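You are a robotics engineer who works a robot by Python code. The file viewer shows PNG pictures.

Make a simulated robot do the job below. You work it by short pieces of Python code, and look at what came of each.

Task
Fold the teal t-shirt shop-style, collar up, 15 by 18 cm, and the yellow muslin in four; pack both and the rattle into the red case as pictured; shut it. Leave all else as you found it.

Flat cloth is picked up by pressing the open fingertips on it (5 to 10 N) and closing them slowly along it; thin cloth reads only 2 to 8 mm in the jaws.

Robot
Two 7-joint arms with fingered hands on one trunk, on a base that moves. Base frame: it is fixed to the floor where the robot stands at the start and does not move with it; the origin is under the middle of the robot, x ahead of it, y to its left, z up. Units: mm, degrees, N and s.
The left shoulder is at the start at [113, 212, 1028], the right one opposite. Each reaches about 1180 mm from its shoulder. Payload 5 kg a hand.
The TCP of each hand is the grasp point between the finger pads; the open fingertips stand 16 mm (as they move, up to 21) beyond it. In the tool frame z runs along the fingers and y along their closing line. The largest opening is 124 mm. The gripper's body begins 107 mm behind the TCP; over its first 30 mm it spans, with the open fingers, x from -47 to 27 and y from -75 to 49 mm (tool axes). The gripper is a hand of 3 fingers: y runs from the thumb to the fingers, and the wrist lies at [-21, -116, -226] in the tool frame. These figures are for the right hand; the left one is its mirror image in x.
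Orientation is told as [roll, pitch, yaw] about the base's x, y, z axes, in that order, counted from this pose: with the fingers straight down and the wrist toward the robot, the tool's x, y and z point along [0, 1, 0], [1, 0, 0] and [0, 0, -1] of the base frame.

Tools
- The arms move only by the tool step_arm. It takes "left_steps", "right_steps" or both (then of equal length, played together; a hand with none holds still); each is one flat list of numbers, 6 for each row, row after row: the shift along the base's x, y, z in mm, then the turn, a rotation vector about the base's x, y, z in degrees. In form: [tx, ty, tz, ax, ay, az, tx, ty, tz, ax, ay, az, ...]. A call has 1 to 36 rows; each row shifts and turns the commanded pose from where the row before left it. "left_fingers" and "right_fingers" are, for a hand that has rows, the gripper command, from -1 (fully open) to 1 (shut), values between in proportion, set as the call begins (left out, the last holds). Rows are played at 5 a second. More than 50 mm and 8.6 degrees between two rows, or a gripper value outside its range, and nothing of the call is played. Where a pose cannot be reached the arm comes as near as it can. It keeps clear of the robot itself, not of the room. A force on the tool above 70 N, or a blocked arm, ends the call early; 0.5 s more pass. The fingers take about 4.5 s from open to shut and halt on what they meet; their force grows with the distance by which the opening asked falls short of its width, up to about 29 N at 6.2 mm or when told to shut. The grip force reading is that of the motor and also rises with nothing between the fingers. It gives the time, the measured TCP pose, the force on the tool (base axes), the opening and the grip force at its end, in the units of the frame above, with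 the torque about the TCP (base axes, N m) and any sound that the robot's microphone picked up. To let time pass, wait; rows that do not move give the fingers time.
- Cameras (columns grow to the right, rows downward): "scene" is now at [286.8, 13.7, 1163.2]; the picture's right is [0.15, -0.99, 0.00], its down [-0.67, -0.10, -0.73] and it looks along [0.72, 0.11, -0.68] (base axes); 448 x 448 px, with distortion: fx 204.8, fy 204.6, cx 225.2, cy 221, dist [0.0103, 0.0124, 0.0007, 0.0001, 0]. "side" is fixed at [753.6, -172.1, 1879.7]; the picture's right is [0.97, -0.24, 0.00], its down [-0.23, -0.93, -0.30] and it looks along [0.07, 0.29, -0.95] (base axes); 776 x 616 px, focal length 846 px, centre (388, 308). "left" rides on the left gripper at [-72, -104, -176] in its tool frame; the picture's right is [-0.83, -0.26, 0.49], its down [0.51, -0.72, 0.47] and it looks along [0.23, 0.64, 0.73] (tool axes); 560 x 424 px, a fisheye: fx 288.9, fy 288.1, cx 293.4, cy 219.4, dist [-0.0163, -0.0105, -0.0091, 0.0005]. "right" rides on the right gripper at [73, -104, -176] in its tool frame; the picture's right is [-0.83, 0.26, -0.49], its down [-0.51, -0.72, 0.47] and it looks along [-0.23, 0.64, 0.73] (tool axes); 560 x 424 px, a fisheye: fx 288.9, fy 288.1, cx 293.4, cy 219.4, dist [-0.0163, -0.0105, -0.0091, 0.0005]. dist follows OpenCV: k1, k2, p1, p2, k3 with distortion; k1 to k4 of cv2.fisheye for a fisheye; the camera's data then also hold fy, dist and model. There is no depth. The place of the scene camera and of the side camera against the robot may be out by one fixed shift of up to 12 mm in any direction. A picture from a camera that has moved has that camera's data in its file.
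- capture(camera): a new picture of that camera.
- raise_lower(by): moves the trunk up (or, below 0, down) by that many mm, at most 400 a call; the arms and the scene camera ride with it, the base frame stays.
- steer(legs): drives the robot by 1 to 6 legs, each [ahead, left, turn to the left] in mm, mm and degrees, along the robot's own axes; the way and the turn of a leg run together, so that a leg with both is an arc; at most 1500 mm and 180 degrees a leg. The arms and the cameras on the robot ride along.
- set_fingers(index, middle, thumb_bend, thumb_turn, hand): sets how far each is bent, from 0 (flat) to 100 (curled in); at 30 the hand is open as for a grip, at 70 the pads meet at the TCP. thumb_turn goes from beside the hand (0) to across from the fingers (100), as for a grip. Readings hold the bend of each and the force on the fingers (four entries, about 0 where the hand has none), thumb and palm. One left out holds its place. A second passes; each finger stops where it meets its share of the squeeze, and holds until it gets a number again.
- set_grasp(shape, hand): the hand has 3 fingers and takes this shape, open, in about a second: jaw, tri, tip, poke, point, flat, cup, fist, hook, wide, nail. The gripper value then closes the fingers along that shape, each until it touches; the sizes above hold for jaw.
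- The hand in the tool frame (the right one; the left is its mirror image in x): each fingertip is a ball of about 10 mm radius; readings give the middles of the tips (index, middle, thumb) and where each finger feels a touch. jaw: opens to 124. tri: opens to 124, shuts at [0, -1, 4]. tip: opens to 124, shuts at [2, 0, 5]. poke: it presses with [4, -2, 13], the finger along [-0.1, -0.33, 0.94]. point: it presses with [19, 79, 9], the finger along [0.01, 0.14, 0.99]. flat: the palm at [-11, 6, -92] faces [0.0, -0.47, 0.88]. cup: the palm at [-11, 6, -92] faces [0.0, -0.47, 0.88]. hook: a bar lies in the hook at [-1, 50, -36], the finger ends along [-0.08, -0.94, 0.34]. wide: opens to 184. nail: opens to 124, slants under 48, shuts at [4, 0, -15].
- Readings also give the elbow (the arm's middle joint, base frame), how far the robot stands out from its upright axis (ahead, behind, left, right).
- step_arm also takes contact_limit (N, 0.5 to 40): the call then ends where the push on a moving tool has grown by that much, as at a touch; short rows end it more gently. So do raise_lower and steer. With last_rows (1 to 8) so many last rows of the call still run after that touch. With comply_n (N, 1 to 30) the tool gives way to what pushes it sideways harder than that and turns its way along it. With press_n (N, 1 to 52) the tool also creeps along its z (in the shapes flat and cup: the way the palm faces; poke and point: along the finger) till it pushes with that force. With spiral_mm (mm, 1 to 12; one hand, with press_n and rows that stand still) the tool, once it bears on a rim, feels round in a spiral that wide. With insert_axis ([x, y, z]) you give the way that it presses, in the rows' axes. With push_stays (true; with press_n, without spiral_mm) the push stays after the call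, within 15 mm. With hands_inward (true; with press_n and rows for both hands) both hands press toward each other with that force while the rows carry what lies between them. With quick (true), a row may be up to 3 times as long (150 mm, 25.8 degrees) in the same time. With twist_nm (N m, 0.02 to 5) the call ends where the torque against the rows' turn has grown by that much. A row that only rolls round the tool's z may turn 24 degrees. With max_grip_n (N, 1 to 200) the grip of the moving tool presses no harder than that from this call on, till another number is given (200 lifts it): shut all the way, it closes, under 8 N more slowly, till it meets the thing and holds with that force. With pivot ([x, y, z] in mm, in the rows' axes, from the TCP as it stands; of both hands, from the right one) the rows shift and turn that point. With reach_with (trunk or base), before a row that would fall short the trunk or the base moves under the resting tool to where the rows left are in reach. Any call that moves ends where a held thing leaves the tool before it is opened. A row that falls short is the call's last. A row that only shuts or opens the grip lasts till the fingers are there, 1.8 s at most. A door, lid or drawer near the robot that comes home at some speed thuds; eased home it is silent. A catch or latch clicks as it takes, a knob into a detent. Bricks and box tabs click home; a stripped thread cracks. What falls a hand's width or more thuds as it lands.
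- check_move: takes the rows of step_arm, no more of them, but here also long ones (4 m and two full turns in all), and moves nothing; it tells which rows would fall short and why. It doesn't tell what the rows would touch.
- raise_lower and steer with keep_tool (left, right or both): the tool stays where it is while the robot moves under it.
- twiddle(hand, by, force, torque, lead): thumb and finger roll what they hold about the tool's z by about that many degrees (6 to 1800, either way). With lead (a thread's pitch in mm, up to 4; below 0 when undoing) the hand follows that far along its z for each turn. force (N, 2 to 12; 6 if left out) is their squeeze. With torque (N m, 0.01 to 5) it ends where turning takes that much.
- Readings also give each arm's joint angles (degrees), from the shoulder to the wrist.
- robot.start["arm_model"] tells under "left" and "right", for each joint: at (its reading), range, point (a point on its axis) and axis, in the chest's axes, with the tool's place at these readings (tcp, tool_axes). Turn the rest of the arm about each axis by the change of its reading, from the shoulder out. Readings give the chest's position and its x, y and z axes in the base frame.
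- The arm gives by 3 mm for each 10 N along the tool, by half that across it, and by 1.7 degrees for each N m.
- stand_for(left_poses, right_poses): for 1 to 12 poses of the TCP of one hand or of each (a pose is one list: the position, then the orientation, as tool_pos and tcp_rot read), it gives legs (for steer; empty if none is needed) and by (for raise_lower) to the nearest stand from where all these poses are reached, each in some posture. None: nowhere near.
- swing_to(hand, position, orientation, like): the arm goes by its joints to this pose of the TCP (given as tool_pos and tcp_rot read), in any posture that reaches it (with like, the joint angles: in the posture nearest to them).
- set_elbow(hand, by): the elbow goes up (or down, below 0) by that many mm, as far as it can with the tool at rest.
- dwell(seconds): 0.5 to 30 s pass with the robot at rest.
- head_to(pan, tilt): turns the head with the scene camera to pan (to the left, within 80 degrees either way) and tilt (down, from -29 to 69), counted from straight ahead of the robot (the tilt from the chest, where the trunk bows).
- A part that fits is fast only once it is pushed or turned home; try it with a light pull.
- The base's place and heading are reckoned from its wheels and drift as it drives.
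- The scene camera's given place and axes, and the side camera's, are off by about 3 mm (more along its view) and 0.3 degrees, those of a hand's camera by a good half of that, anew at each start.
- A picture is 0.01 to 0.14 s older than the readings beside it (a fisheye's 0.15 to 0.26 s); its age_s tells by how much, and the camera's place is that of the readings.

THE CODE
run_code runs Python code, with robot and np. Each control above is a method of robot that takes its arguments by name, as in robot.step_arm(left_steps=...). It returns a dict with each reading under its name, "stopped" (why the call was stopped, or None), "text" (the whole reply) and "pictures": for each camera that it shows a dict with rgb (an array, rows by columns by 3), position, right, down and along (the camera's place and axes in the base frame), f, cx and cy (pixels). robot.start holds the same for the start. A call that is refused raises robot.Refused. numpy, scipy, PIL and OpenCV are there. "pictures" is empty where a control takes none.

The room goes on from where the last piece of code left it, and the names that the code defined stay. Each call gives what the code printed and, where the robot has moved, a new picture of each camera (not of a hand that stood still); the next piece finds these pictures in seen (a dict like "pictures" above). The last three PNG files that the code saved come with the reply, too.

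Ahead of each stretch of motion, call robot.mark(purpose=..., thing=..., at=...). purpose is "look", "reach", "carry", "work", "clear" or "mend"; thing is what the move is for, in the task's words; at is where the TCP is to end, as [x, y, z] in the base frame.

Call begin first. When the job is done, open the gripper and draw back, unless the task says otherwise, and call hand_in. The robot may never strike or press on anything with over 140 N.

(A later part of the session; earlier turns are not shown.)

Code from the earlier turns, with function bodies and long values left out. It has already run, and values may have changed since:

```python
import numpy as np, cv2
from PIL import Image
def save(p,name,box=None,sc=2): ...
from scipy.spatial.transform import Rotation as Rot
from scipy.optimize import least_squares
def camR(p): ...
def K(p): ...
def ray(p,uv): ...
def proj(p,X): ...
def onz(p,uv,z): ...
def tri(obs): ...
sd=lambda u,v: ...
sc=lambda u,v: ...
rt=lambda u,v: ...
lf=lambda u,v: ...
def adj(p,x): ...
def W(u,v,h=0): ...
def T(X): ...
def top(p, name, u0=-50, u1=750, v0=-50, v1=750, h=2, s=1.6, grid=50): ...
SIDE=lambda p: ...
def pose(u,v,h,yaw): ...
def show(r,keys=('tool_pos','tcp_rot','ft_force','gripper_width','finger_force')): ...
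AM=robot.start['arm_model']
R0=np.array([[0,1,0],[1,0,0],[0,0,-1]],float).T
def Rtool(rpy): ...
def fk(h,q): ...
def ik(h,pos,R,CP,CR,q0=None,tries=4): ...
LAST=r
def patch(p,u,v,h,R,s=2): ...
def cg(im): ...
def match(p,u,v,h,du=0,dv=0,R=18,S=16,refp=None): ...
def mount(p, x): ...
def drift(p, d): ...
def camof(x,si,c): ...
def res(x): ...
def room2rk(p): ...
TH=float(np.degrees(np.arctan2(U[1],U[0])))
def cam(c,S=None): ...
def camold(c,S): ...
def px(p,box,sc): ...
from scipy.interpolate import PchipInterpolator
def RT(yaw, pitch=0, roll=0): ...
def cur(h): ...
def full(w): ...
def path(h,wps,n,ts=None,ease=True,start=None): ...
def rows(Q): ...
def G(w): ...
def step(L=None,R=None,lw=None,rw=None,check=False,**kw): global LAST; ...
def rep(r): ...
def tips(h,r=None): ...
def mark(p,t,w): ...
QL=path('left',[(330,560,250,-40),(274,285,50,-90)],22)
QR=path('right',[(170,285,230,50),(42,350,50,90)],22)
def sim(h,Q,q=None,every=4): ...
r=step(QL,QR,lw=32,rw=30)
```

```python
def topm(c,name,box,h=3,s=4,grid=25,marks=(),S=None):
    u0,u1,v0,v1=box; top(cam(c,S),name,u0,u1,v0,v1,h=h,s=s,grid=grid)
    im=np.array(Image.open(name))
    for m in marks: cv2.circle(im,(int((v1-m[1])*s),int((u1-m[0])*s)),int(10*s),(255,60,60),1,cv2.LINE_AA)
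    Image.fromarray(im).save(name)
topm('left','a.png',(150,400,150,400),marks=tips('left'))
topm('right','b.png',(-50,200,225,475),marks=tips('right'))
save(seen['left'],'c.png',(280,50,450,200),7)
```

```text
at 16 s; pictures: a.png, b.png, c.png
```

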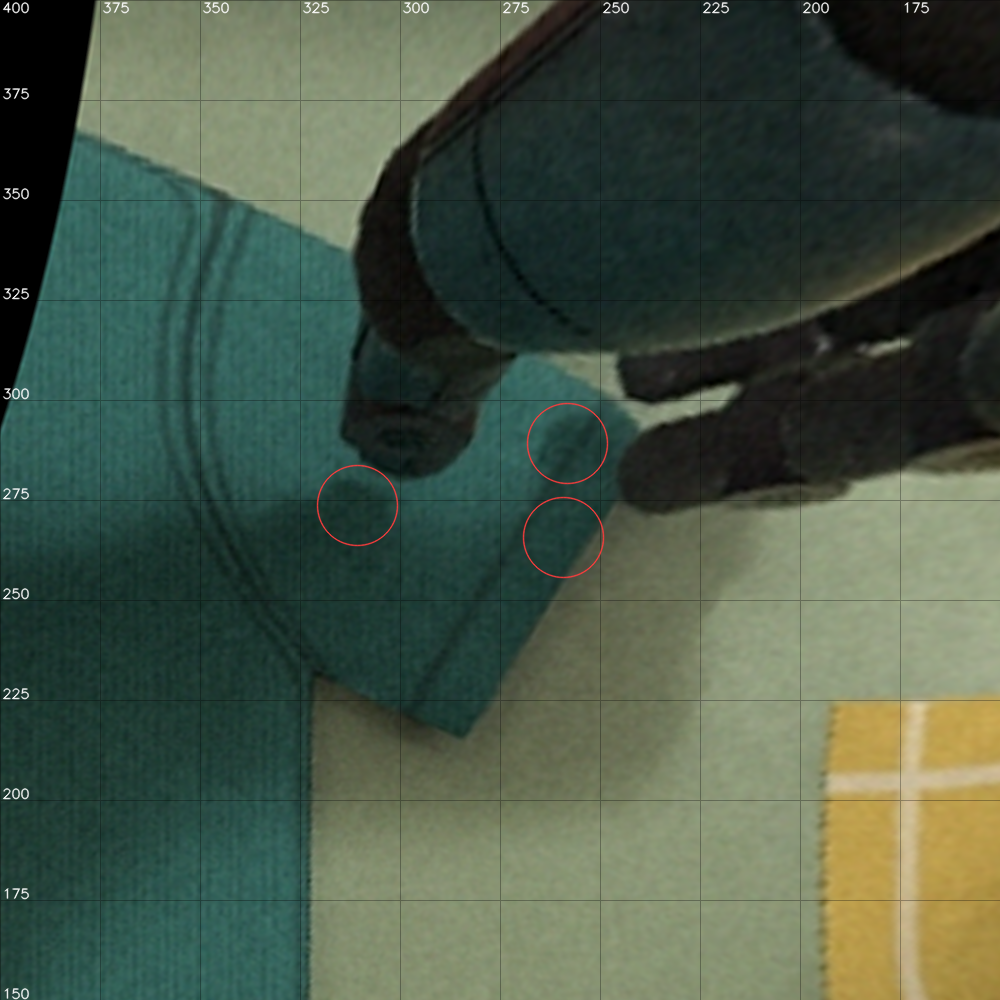

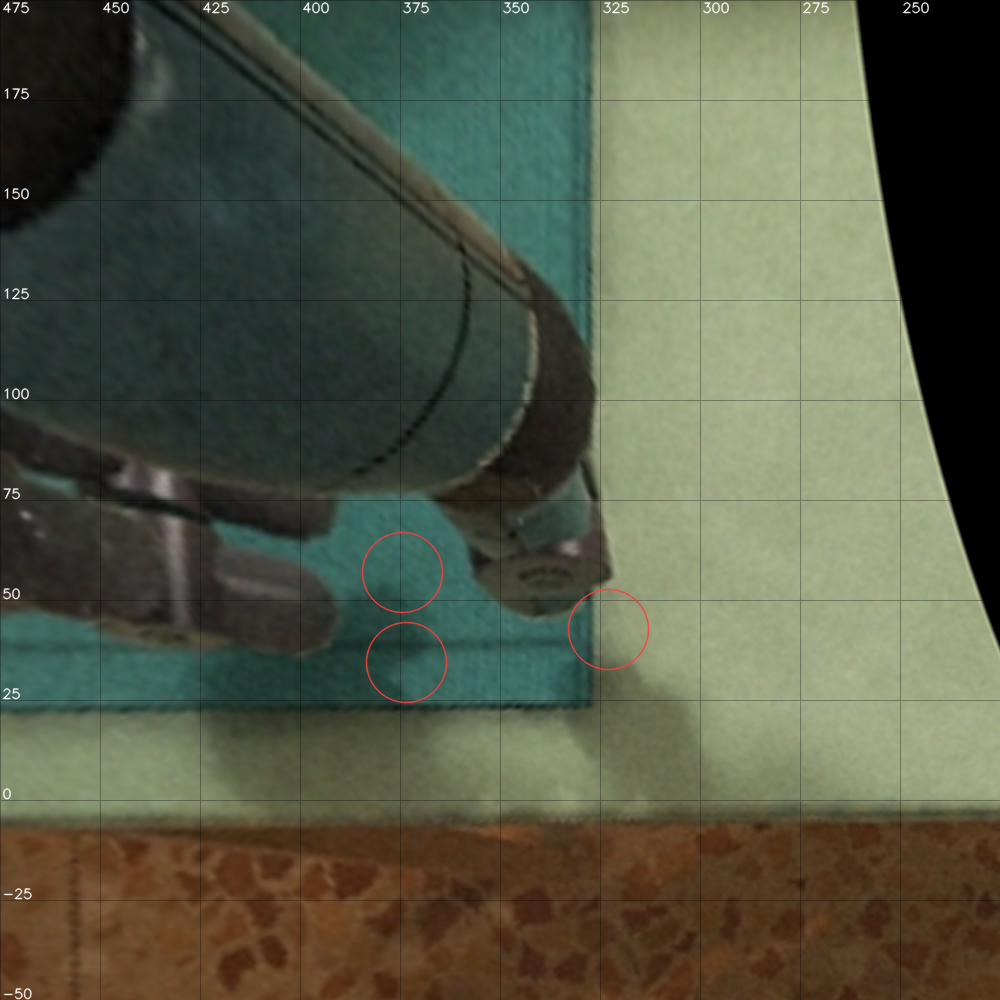

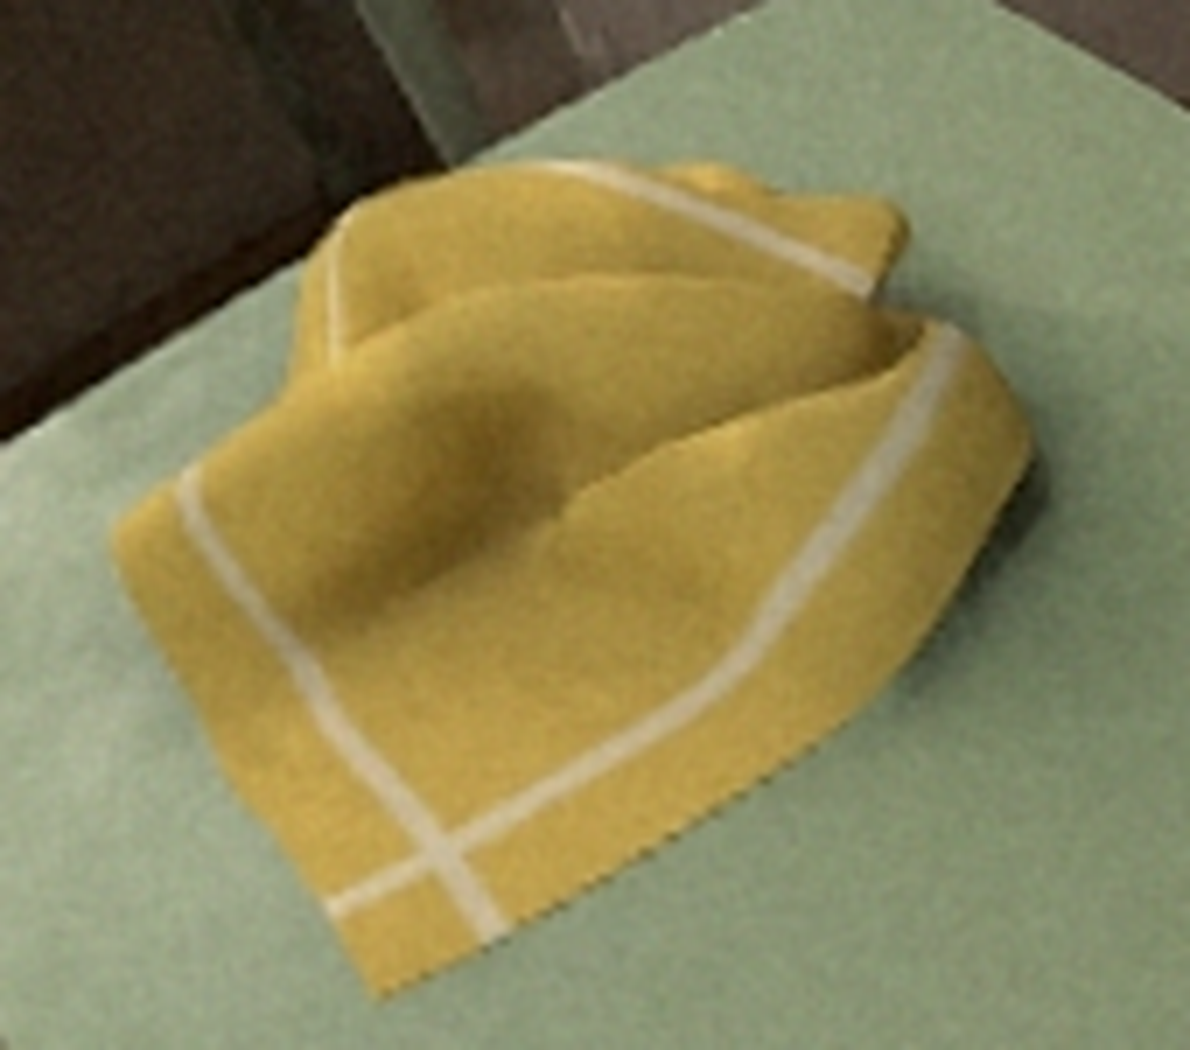

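```python
def still(h,n): return np.array([cur(h)]*(n+1))
yaw=50; dv=np.array([np.cos(np.radians(yaw)),np.sin(np.radians(yaw))])
cR=np.array([23.5,327])+dv*(5+29.5)
QL=path('left',[(276,285,25,-90,2)],8); QR=path('right',[(cR[0],cR[1],27,yaw,2)],8)
print(cR); 
t=robot.check_move(left_steps=rows(QL),right_steps=rows(QR))['text']; print(t)
if 'every row is in reach' in t:
    step(QL,QR,lw=38,rw=38)
    r=step(still('left',5),None,press_n=7); print(r['text'][:400]); print(tips('left'),tips('right'))
```

```text
[ 45.7 353.4]
every row is in reach
left fingertips at the last pose, as now bent (base frame): [[983.0, 66.0, 813.0], [999.0, 50.0, 813.0], [1024.0, 99.0, 813.0]]
right fingertips at the last pose, as now bent (base frame): [[909.0, 299.0, 815.0], [913.0, 276.0, 815.0], [860.0, 285.0, 815.0]]
t 17.6 stopped None {}
  left [276.  285.4  25.6 -90.    2.3   0.1] F [0.1, 0.3, 0.3] w 36.7 gf 0.0 ff [0.1, 0.1, 0.0, 0.0, 0.1, 0.1]
  right [ 45.9 353.2  27.1  49.8   1.9   0.4] F [0.1, -0.2, 0.1] w 37.6 gf 0.0 ff [0.1, 0.0, 0.0, 0.1, 0.1, 0.1]
t 18.9 stopped None {}
  left [276.  285.2  25.  -90.1   1.9   0.2] F [0.1, 0.1, 5.9] w 36.6 gf 0.1 ff [0.0, 0.0, 0.0, 0.0, 0.0, 0.0]
  right [ 45.5 353.6  26.9  49.9   1.9   0.3] F [-0.2, -0.1, 0.0] w 37.6 gf 0.0 ff [0.0, 0.1, 0.0, 0.0, 0.0, 0.0]
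time: 18.9
left_tool_pos: [1005.6, 79.5, 817.2]
left_tcp_rot: [0.2, -1.9, -133.6]
left_ft_force: [0.1, 0.1, 5.9]
left_mean force: [0.14, 0.52, 6.53]
left_moment: [0.06, -0.15, 0.03]
left_gripper_width: 36.6
left_finger_force: 0.1
left_shape: jaw
left_bend: [58.0, 58.0, 58.0, 100.0]
left_finger forces: [0.0, 0.0, 0.0, 0.0, 0.0, 0.0]
left_fingertips: [[-8.5, 27.9, 4.8], [14.9, 29.6, 5.2], [0.4, -30.
[[267.5 257.2  21.1]
 [290.9 255.4  20.8]
 [276.5 316.   19.6]] [[ 56.9 380.8  22.8]
 [ 75.9 366.1  23.1]
 [ 26.3 331.1  22.8]]
at 19 s; pictures: scene, right, left, side
```

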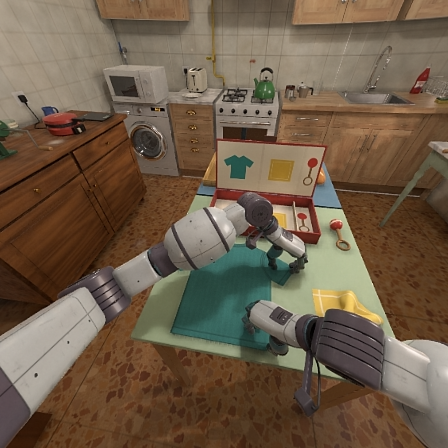

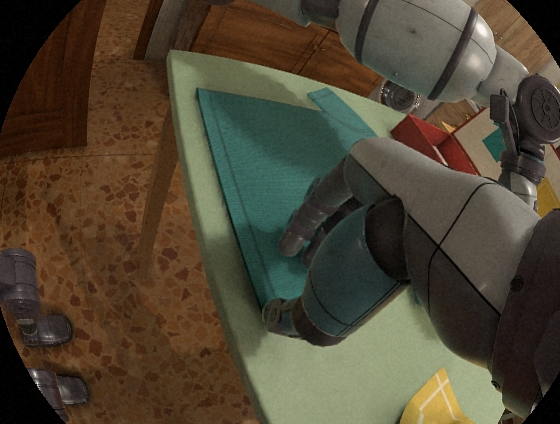

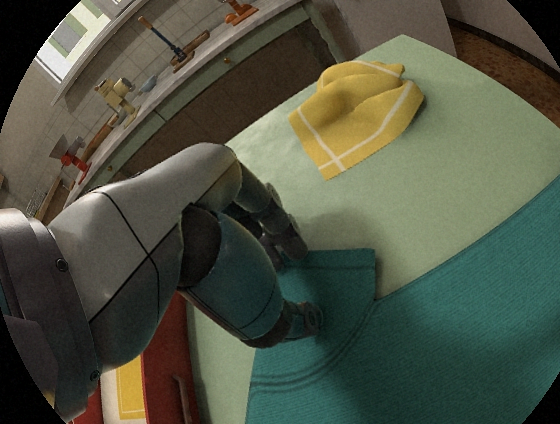

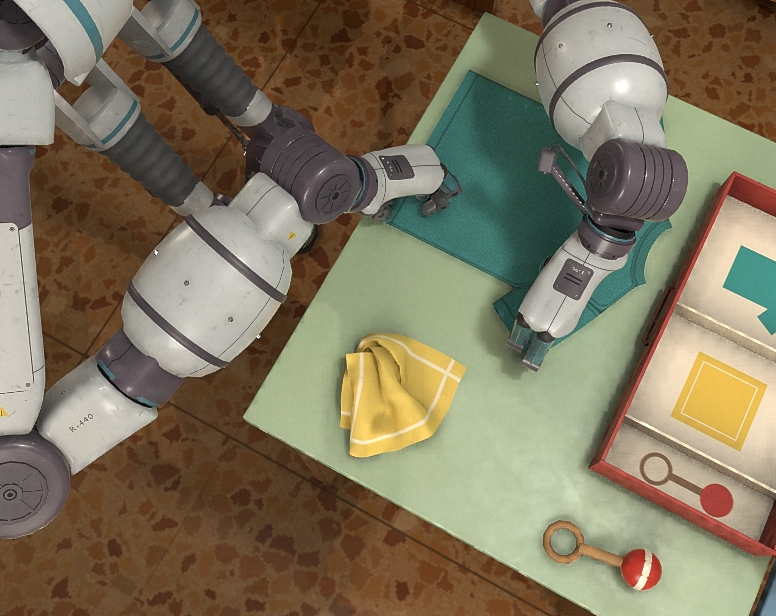

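```python
print(r['text'])
c=cur('left')
Q=np.array([c]*11); Q[1:,4]-=1.2; Q[1:,5]-=0.2
Q[:,1]+=np.clip(np.arange(11)*2.6,0,14)
mark('reach','teal t-shirt',Q[-1])
r=step(Q,None,lw=0,press_n=7); print(r['text']); print(tips('left'))
save(r['pictures']['left'] if 'left' in r['pictures'] else robot.capture(camera='left')['pictures']['left'],'a.png',(220,200,420,400),5)
```

```text
time: 18.9
left_tool_pos: [1005.6, 79.5, 817.2]
left_tcp_rot: [0.2, -1.9, -133.6]
left_ft_force: [0.1, 0.1, 5.9]
left_mean force: [0.14, 0.52, 6.53]
left_moment: [0.06, -0.15, 0.03]
left_gripper_width: 36.6
left_finger_force: 0.1
left_shape: jaw
left_bend: [58.0, 58.0, 58.0, 100.0]
left_finger forces: [0.0, 0.0, 0.0, 0.0, 0.0, 0.0]
left_fingertips: [[-8.5, 27.9, 4.8], [14.9, 29.6, 5.2], [0.4, -30.9, 4.4]]
left_joint angles: [70.4, 19.9, -54.5, 95.9, 69.5, -73.6, -34.9]
left_elbow: [1144.9, 584.1, 940.1]
right_tool_pos: [885.6, 287.8, 819.1]
right_tcp_rot: [0.3, -1.9, 6.4]
right_ft_force: [-0.2, -0.1, 0.0]
right_mean force: [-0.04, -0.13, 0.03]
right_moment: [0.01, -0.03, 0.0]
right_gripper_width: 37.6
right_finger_force: 0.0
right_shape: jaw
right_bend: [58.0, 58.0, 58.0, 100.0]
right_finger forces: [0.0, 0.1, 0.0, 0.0, 0.0, 0.0]
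right_fingertips: [[8.8, 28.0, 5.1], [-15.2, 29.0, 4.7], [0.2, -29.7, 3.1]]
right_joint angles: [50.4, 52.2, -58.7, 143.3, 30.8, -67.0, 28.0]
right_elbow: [382.9, 38.9, 972.0]
left joints allow a turn about the tool's z of: [150.0, -80.0]
trunk travel left (down, up): [-446.0, 117.0]
robot x, y, heading: [612.8, 604.2, -42.4]
stands out: [730.0, 260.0, 440.0, 660.0]
chest position: [648.7, 571.2, 1262.2]
chest axes: [[0.66, -0.6105, -0.4378], [0.679, 0.7341, -0.0001], [0.3215, -0.2973, 0.8991]]
head pan, tilt: [8.6, 43.0]
t 21.3 stopped None {}
  left [277.1 298.6  24.7 -90.1   1.1   0.3] F [0.6, -0.6, 7.0] w 0.0 gf 29.3 ff [0.0, 0.1, 0.1, 0.1, 0.0, 0.0]
  right [ 45.7 353.6  27.2  49.9   1.9   0.3] F [-0.1, 0.0, 0.1] w 37.6 gf 0.1 ff [0.0, 0.1, 0.0, 0.1, 0.1, 0.0]
time: 21.3
left_tool_pos: [1015.6, 88.4, 816.9]
left_tcp_rot: [0.3, -1.1, -133.6]
left_ft_force: [0.6, -0.6, 7.0]
left_mean force: [-0.5, -0.16, 6.86]
left_moment: [0.02, -0.04, 0.01]
left_gripper_width: 0.0
left_finger_force: 29.3
left_shape: jaw
left_bend: [69.0, 71.0, 70.0, 100.0]
left_finger forces: [0.0, 0.1, 0.1, 0.1, 0.0, 0.0]
left_fingertips: [[-7.9, 5.1, 6.3], [16.4, 1.5, 4.8], [1.0, -11.1, 3.7]]
left_joint angles: [70.5, 21.0, -54.4, 96.4, 69.8, -74.2, -35.2]
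left_elbow: [1149.9, 592.1, 942.1]
right_tool_pos: [885.8, 287.7, 819.4]
right_tcp_rot: [0.3, -1.9, 6.4]
right_ft_force: [-0.1, 0.0, 0.1]
right_mean force: [-0.03, -0.11, 0.03]
right_moment: [-0.01, -0.01, -0.01]
right_gripper_width: 37.6
right_finger_force: 0.1
right_shape: jaw
right_bend: [58.0, 58.0, 58.0, 100.0]
right_finger forces: [0.0, 0.1, 0.0, 0.1, 0.1, 0.0]
right_fingertips: [[8.8, 28.0, 5.1], [-15.2, 29.0, 4.7], [0.2, -29.7, 3.1]]
right_joint angles: [50.5, 52.2, -58.7, 143.3, 30.8, -67.0, 28.0]
right_elbow: [384.0, 37.9, 972.1]
left joints allow a turn about the tool's z of: [150.0, -80.0]
trunk travel left (down, up): [-446.0, 117.0]
robot x, y, heading: [612.8, 604.2, -42.4]
stands out: [730.0, 260.0, 450.0, 660.0]
chest position: [648.8, 571.1, 1262.3]
chest axes: [[0.6601, -0.6104, -0.4378], [0.6789, 0.7342, -0.0001], [0.3215, -0.2972, 0.8991]]
head pan, tilt: [8.6, 43.0]
[[269.2 293.3  18.4]
 [293.5 297.   20. ]
 [278.2 309.6  20.8]]
at 21 s; pictures: scene, left, side, a.png
```

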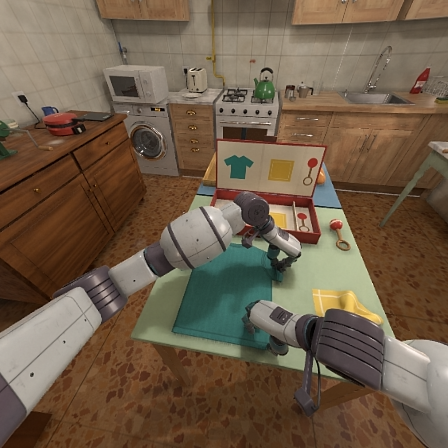

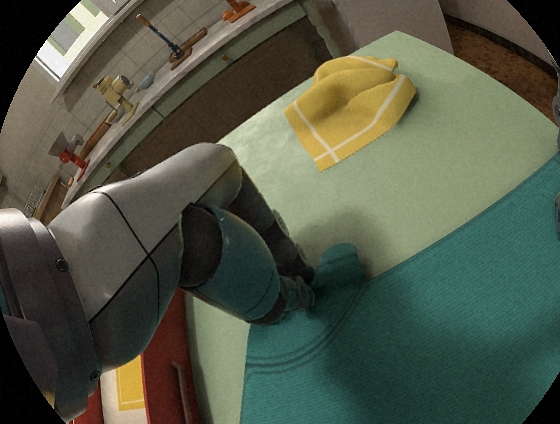

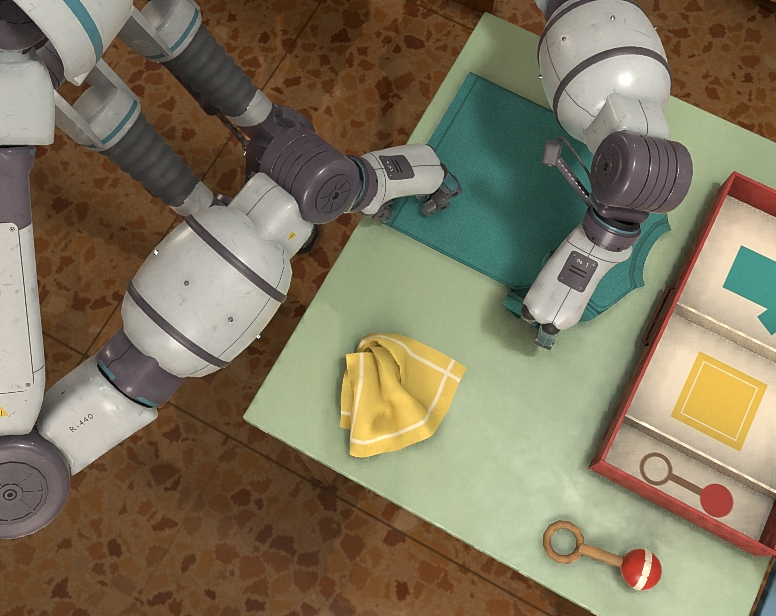

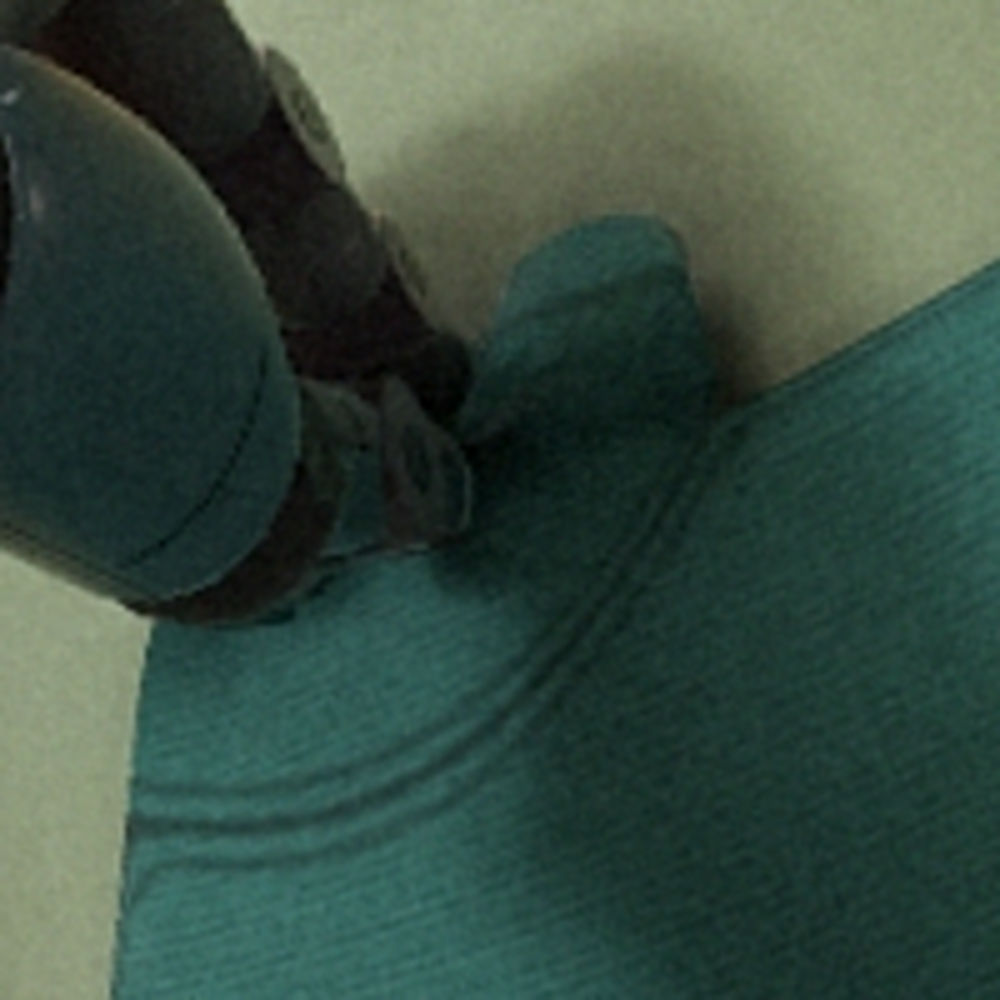

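```python
mark('reach','teal t-shirt',cur('right'))
r=step(None,still('right',5),press_n=7); print(tips('right'), r['right_moment'])
c=cur('right'); Q=np.array([c]*10); sft=np.clip(np.arange(10)*2.8,0,17)
Q[:,0]+=sft*dv[0]; Q[:,1]+=sft*dv[1]
save(r['pictures']['right'],'b.png',(180,200,380,400),5)
r=step(None,Q,rw=0,press_n=7); print(tips('right'),r['right_fingertips'])
save(r['pictures']['right'],'a.png',(180,200,380,400),5)
topm('scene','c.png',(-30,420,200,720),s=2.4,grid=50)
```

```text
t 22.8 stopped None {}
  left [276.8 298.4  24.7 -90.1   1.1   0.3] F [1.2, -0.2, 7.1] w 0.0 gf 30.0 ff [0.0, 0.0, 0.0, 0.0, 0.0, 0.0]
  right [ 45.7 354.   22.1  49.9   1.5   0.3] F [-0.9, 0.0, 8.2] w 36.6 gf 0.1 ff [0.1, 0.0, 0.0, 0.1, 0.0, 0.0]
[[ 57.  381.2  17.8]
 [ 76.  366.5  18.1]
 [ 26.8 331.3  16.8]] [-0.02, 0.26, 0.0]
Traceback (most recent call last):
  File "code18", line 6, in <module>
    save(r['pictures']['right'],'b.png',(180,200,380,400),5)
         ~~~~~~~~~~~~~^^^^^^^^^
KeyError: 'right'
at 23 s; pictures: scene, right, side
```

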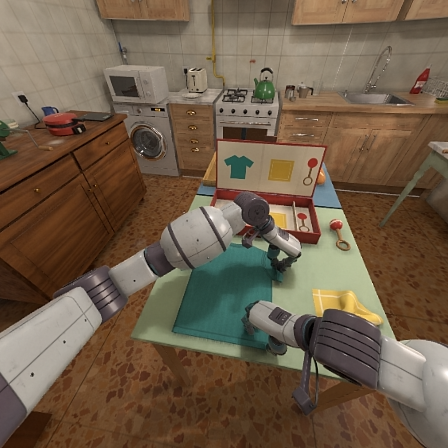

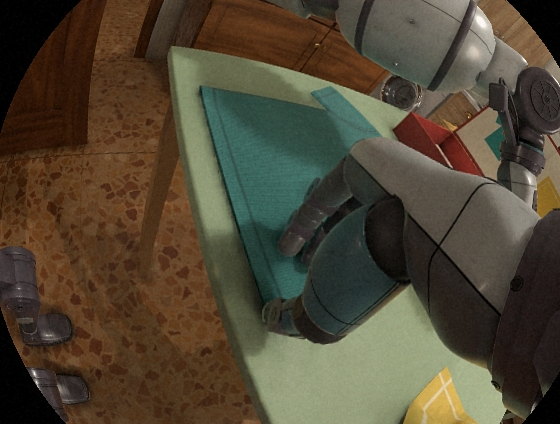

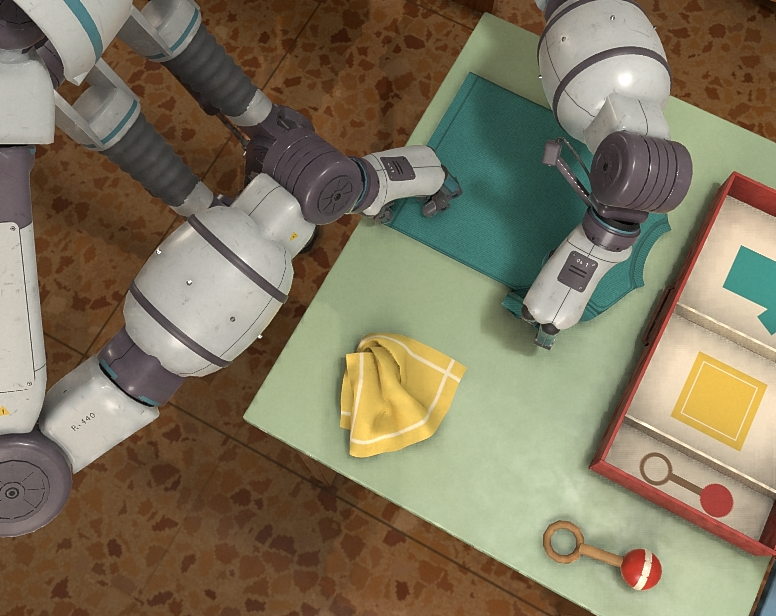

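```python
save(seen['right'],'b.png',(200,220,360,380),6)
topm('right','a.png',(-30,170,270,470),h=6,s=5,marks=tips('right'))
```

```text
at 23 s; pictures: b.png, a.png
```

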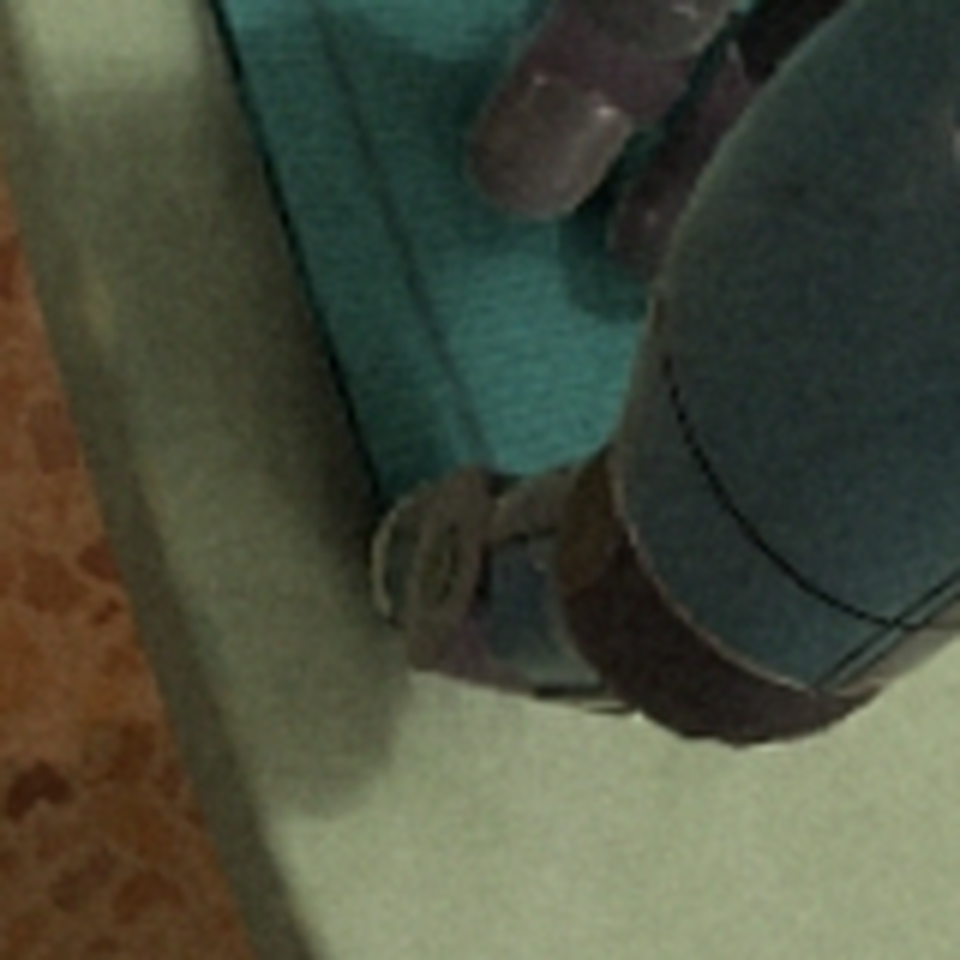

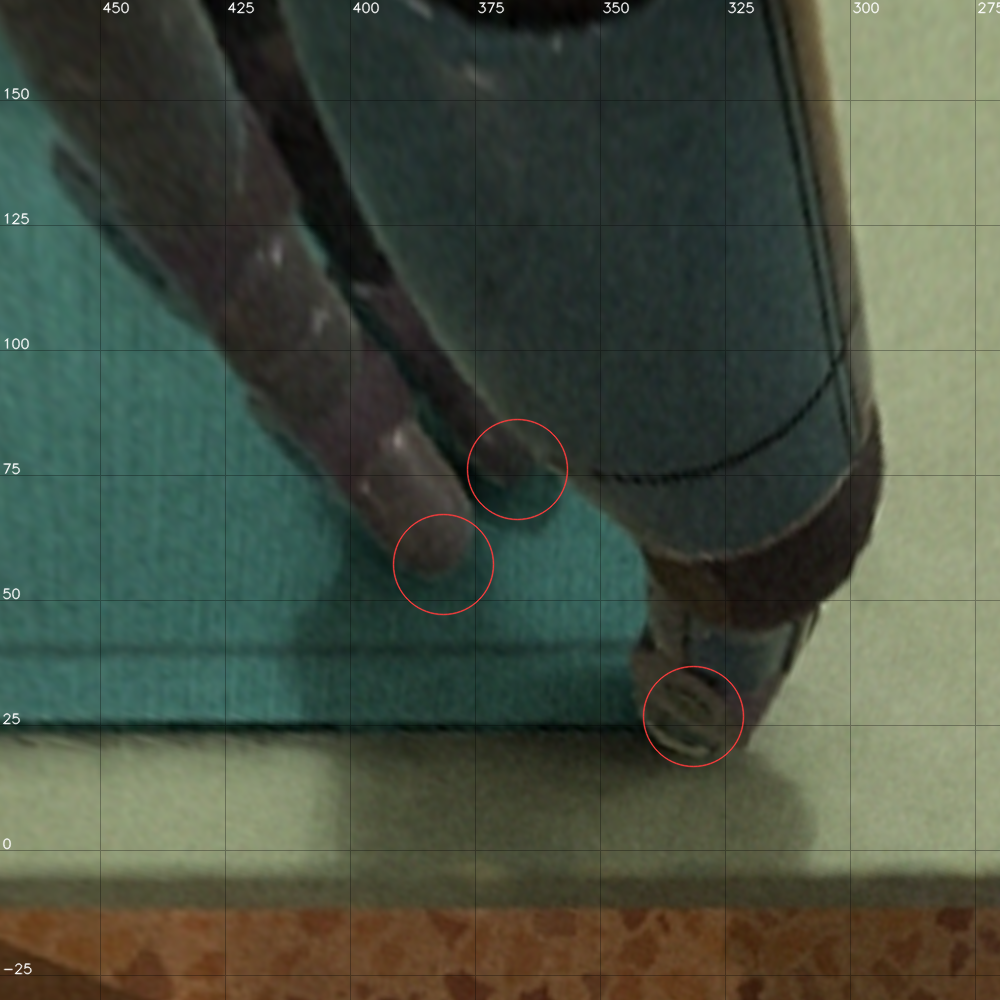

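```python
def grab(*cs):
    for c in cs: seen[c]=robot.capture(camera=c)['pictures'][c]
c=cur('right'); Q=np.array([c]*10); sft=np.clip(np.arange(10)*2.5,0,14)
Q[:,0]+=sft*dv[0]; Q[:,1]+=sft*dv[1]; Q[1:,4]-=1.0
r=step(None,Q,rw=0,press_n=7); print(tips('right'),r['right_fingertips'])
grab('right','scene','left')
save(seen['right'],'a.png',(200,200,360,360),6)
topm('scene','c.png',(-30,420,200,720),s=2.4,grid=50)
```

```text
t 24.9 stopped None {}
  left [276.8 298.1  24.7 -90.1   1.1   0.3] F [1.1, 0.4, 7.0] w 0.0 gf 29.0 ff [0.0, 0.1, 0.0, 0.1, 0.1, 0.0]
  right [ 54.1 365.6  21.5  50.    1.    0.3] F [-1.0, -0.4, 6.4] w 0.0 gf 29.1 ff [0.0, 0.2, 0.0, 0.0, 0.0, 0.0]
[[ 50.5 376.6  16. ]
 [ 66.9 357.4  16.5]
 [ 47.2 356.3  17.4]] [[9.8, 6.0, 5.6], [-15.1, 1.8, 4.9], [-0.7, -11.6, 3.9]]
at 26 s; pictures: scene, right, side, a.png, c.png
```

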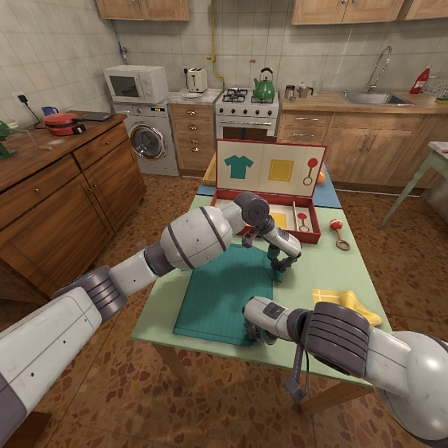

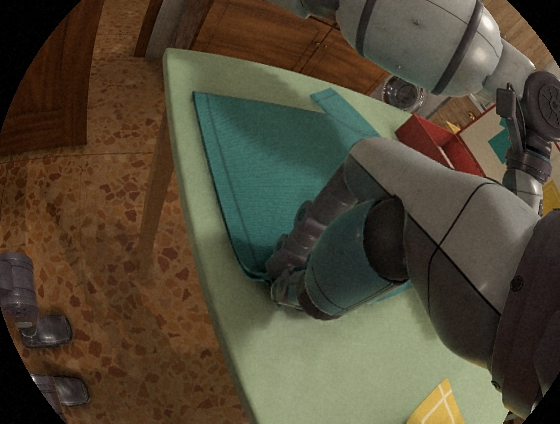

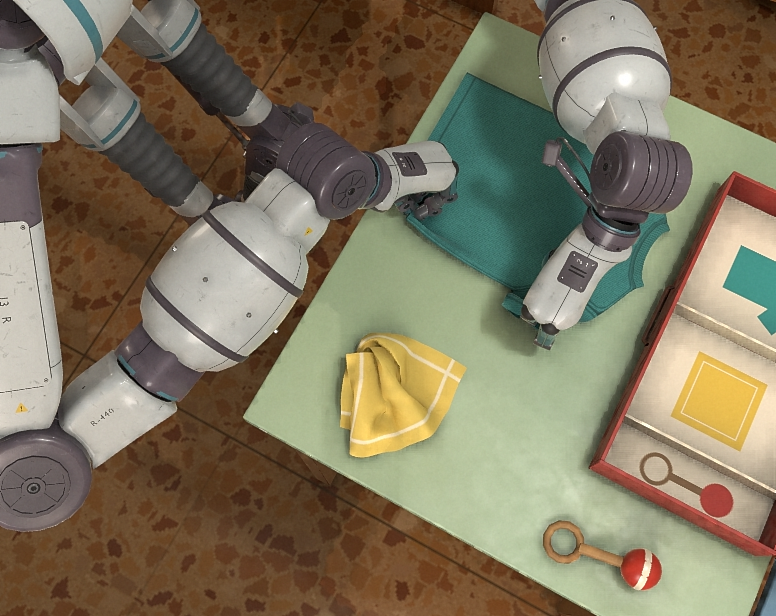

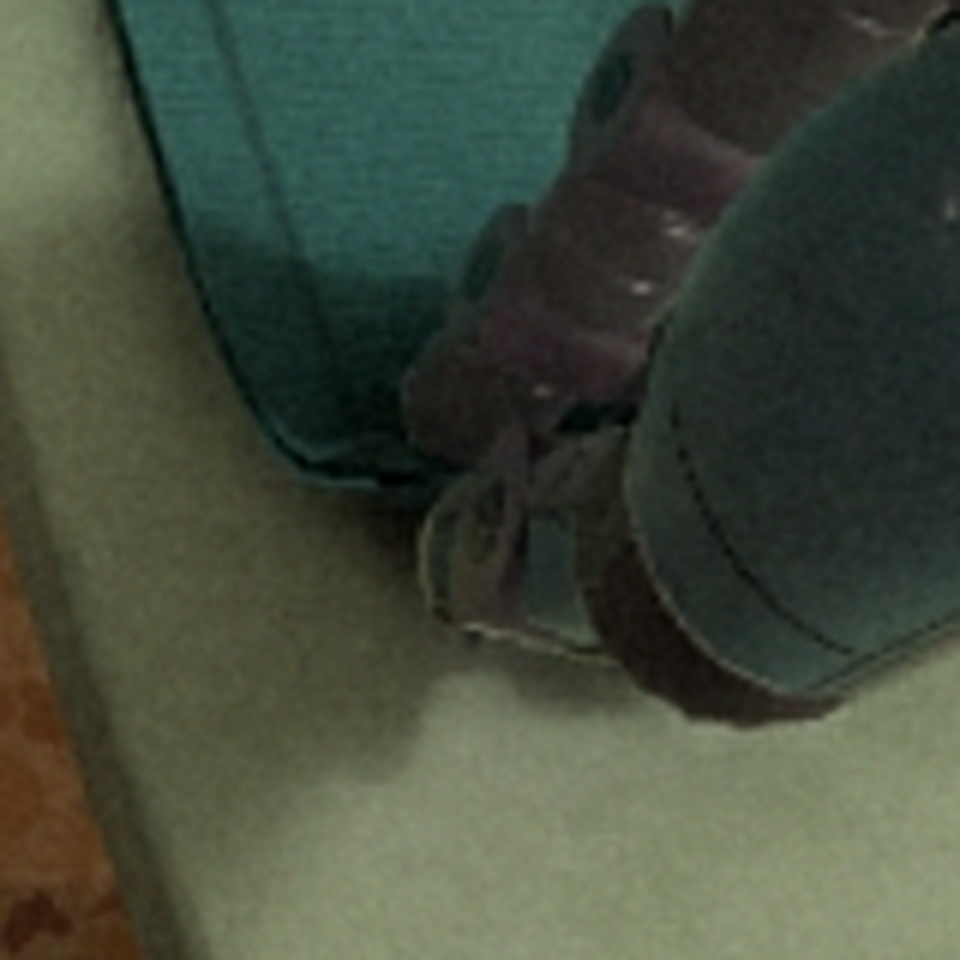

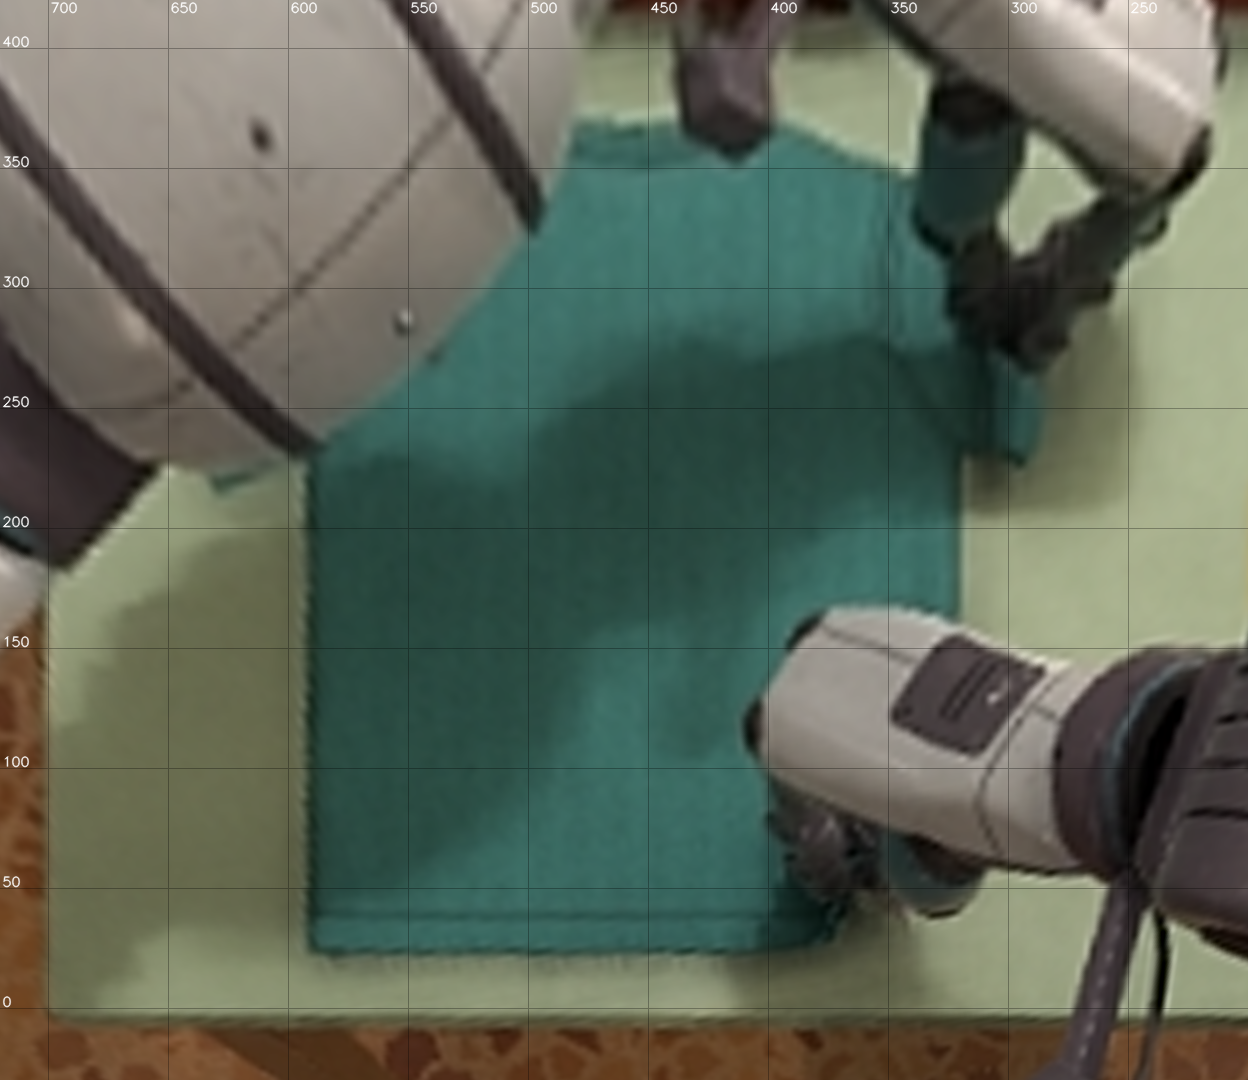

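```python
mark('work','teal t-shirt',(277,470,32))
QL=path('left',[(277,312,58,-90,1),(277,345,82,-90,1),(277,378,90,-90,1)],11)
QR=path('right',[(53,366,36,60,1),(50,372,46,75,1),(48,382,50,90,1)],11)
step(QL,QR)
grab('right','scene','left')
save(seen['right'],'a.png',(160,150,460,424),4)
save(seen['left'],'b.png',(160,150,560,424),3)
save(seen['scene'],'c.png',(150,210,330,370),6)
```

```text
t 28.4 stopped None {}
  left [276.5 379.4  86.3 -90.    1.2  -0.3] F [-0.1, 0.4, -0.4] w 0.0 gf 29.1 ff [0.1, 0.0, 0.0, 0.0, 0.1, 0.1]
  right [ 48.6 382.   47.3  89.9   1.   -0.3] F [-0.1, 0.0, 0.1] w 0.0 gf 29.2 ff [0.0, 0.0, 0.0, 0.0, 0.0, 0.1]
at 29 s; pictures: scene, right, left, side, a.png, b.png, c.png
```

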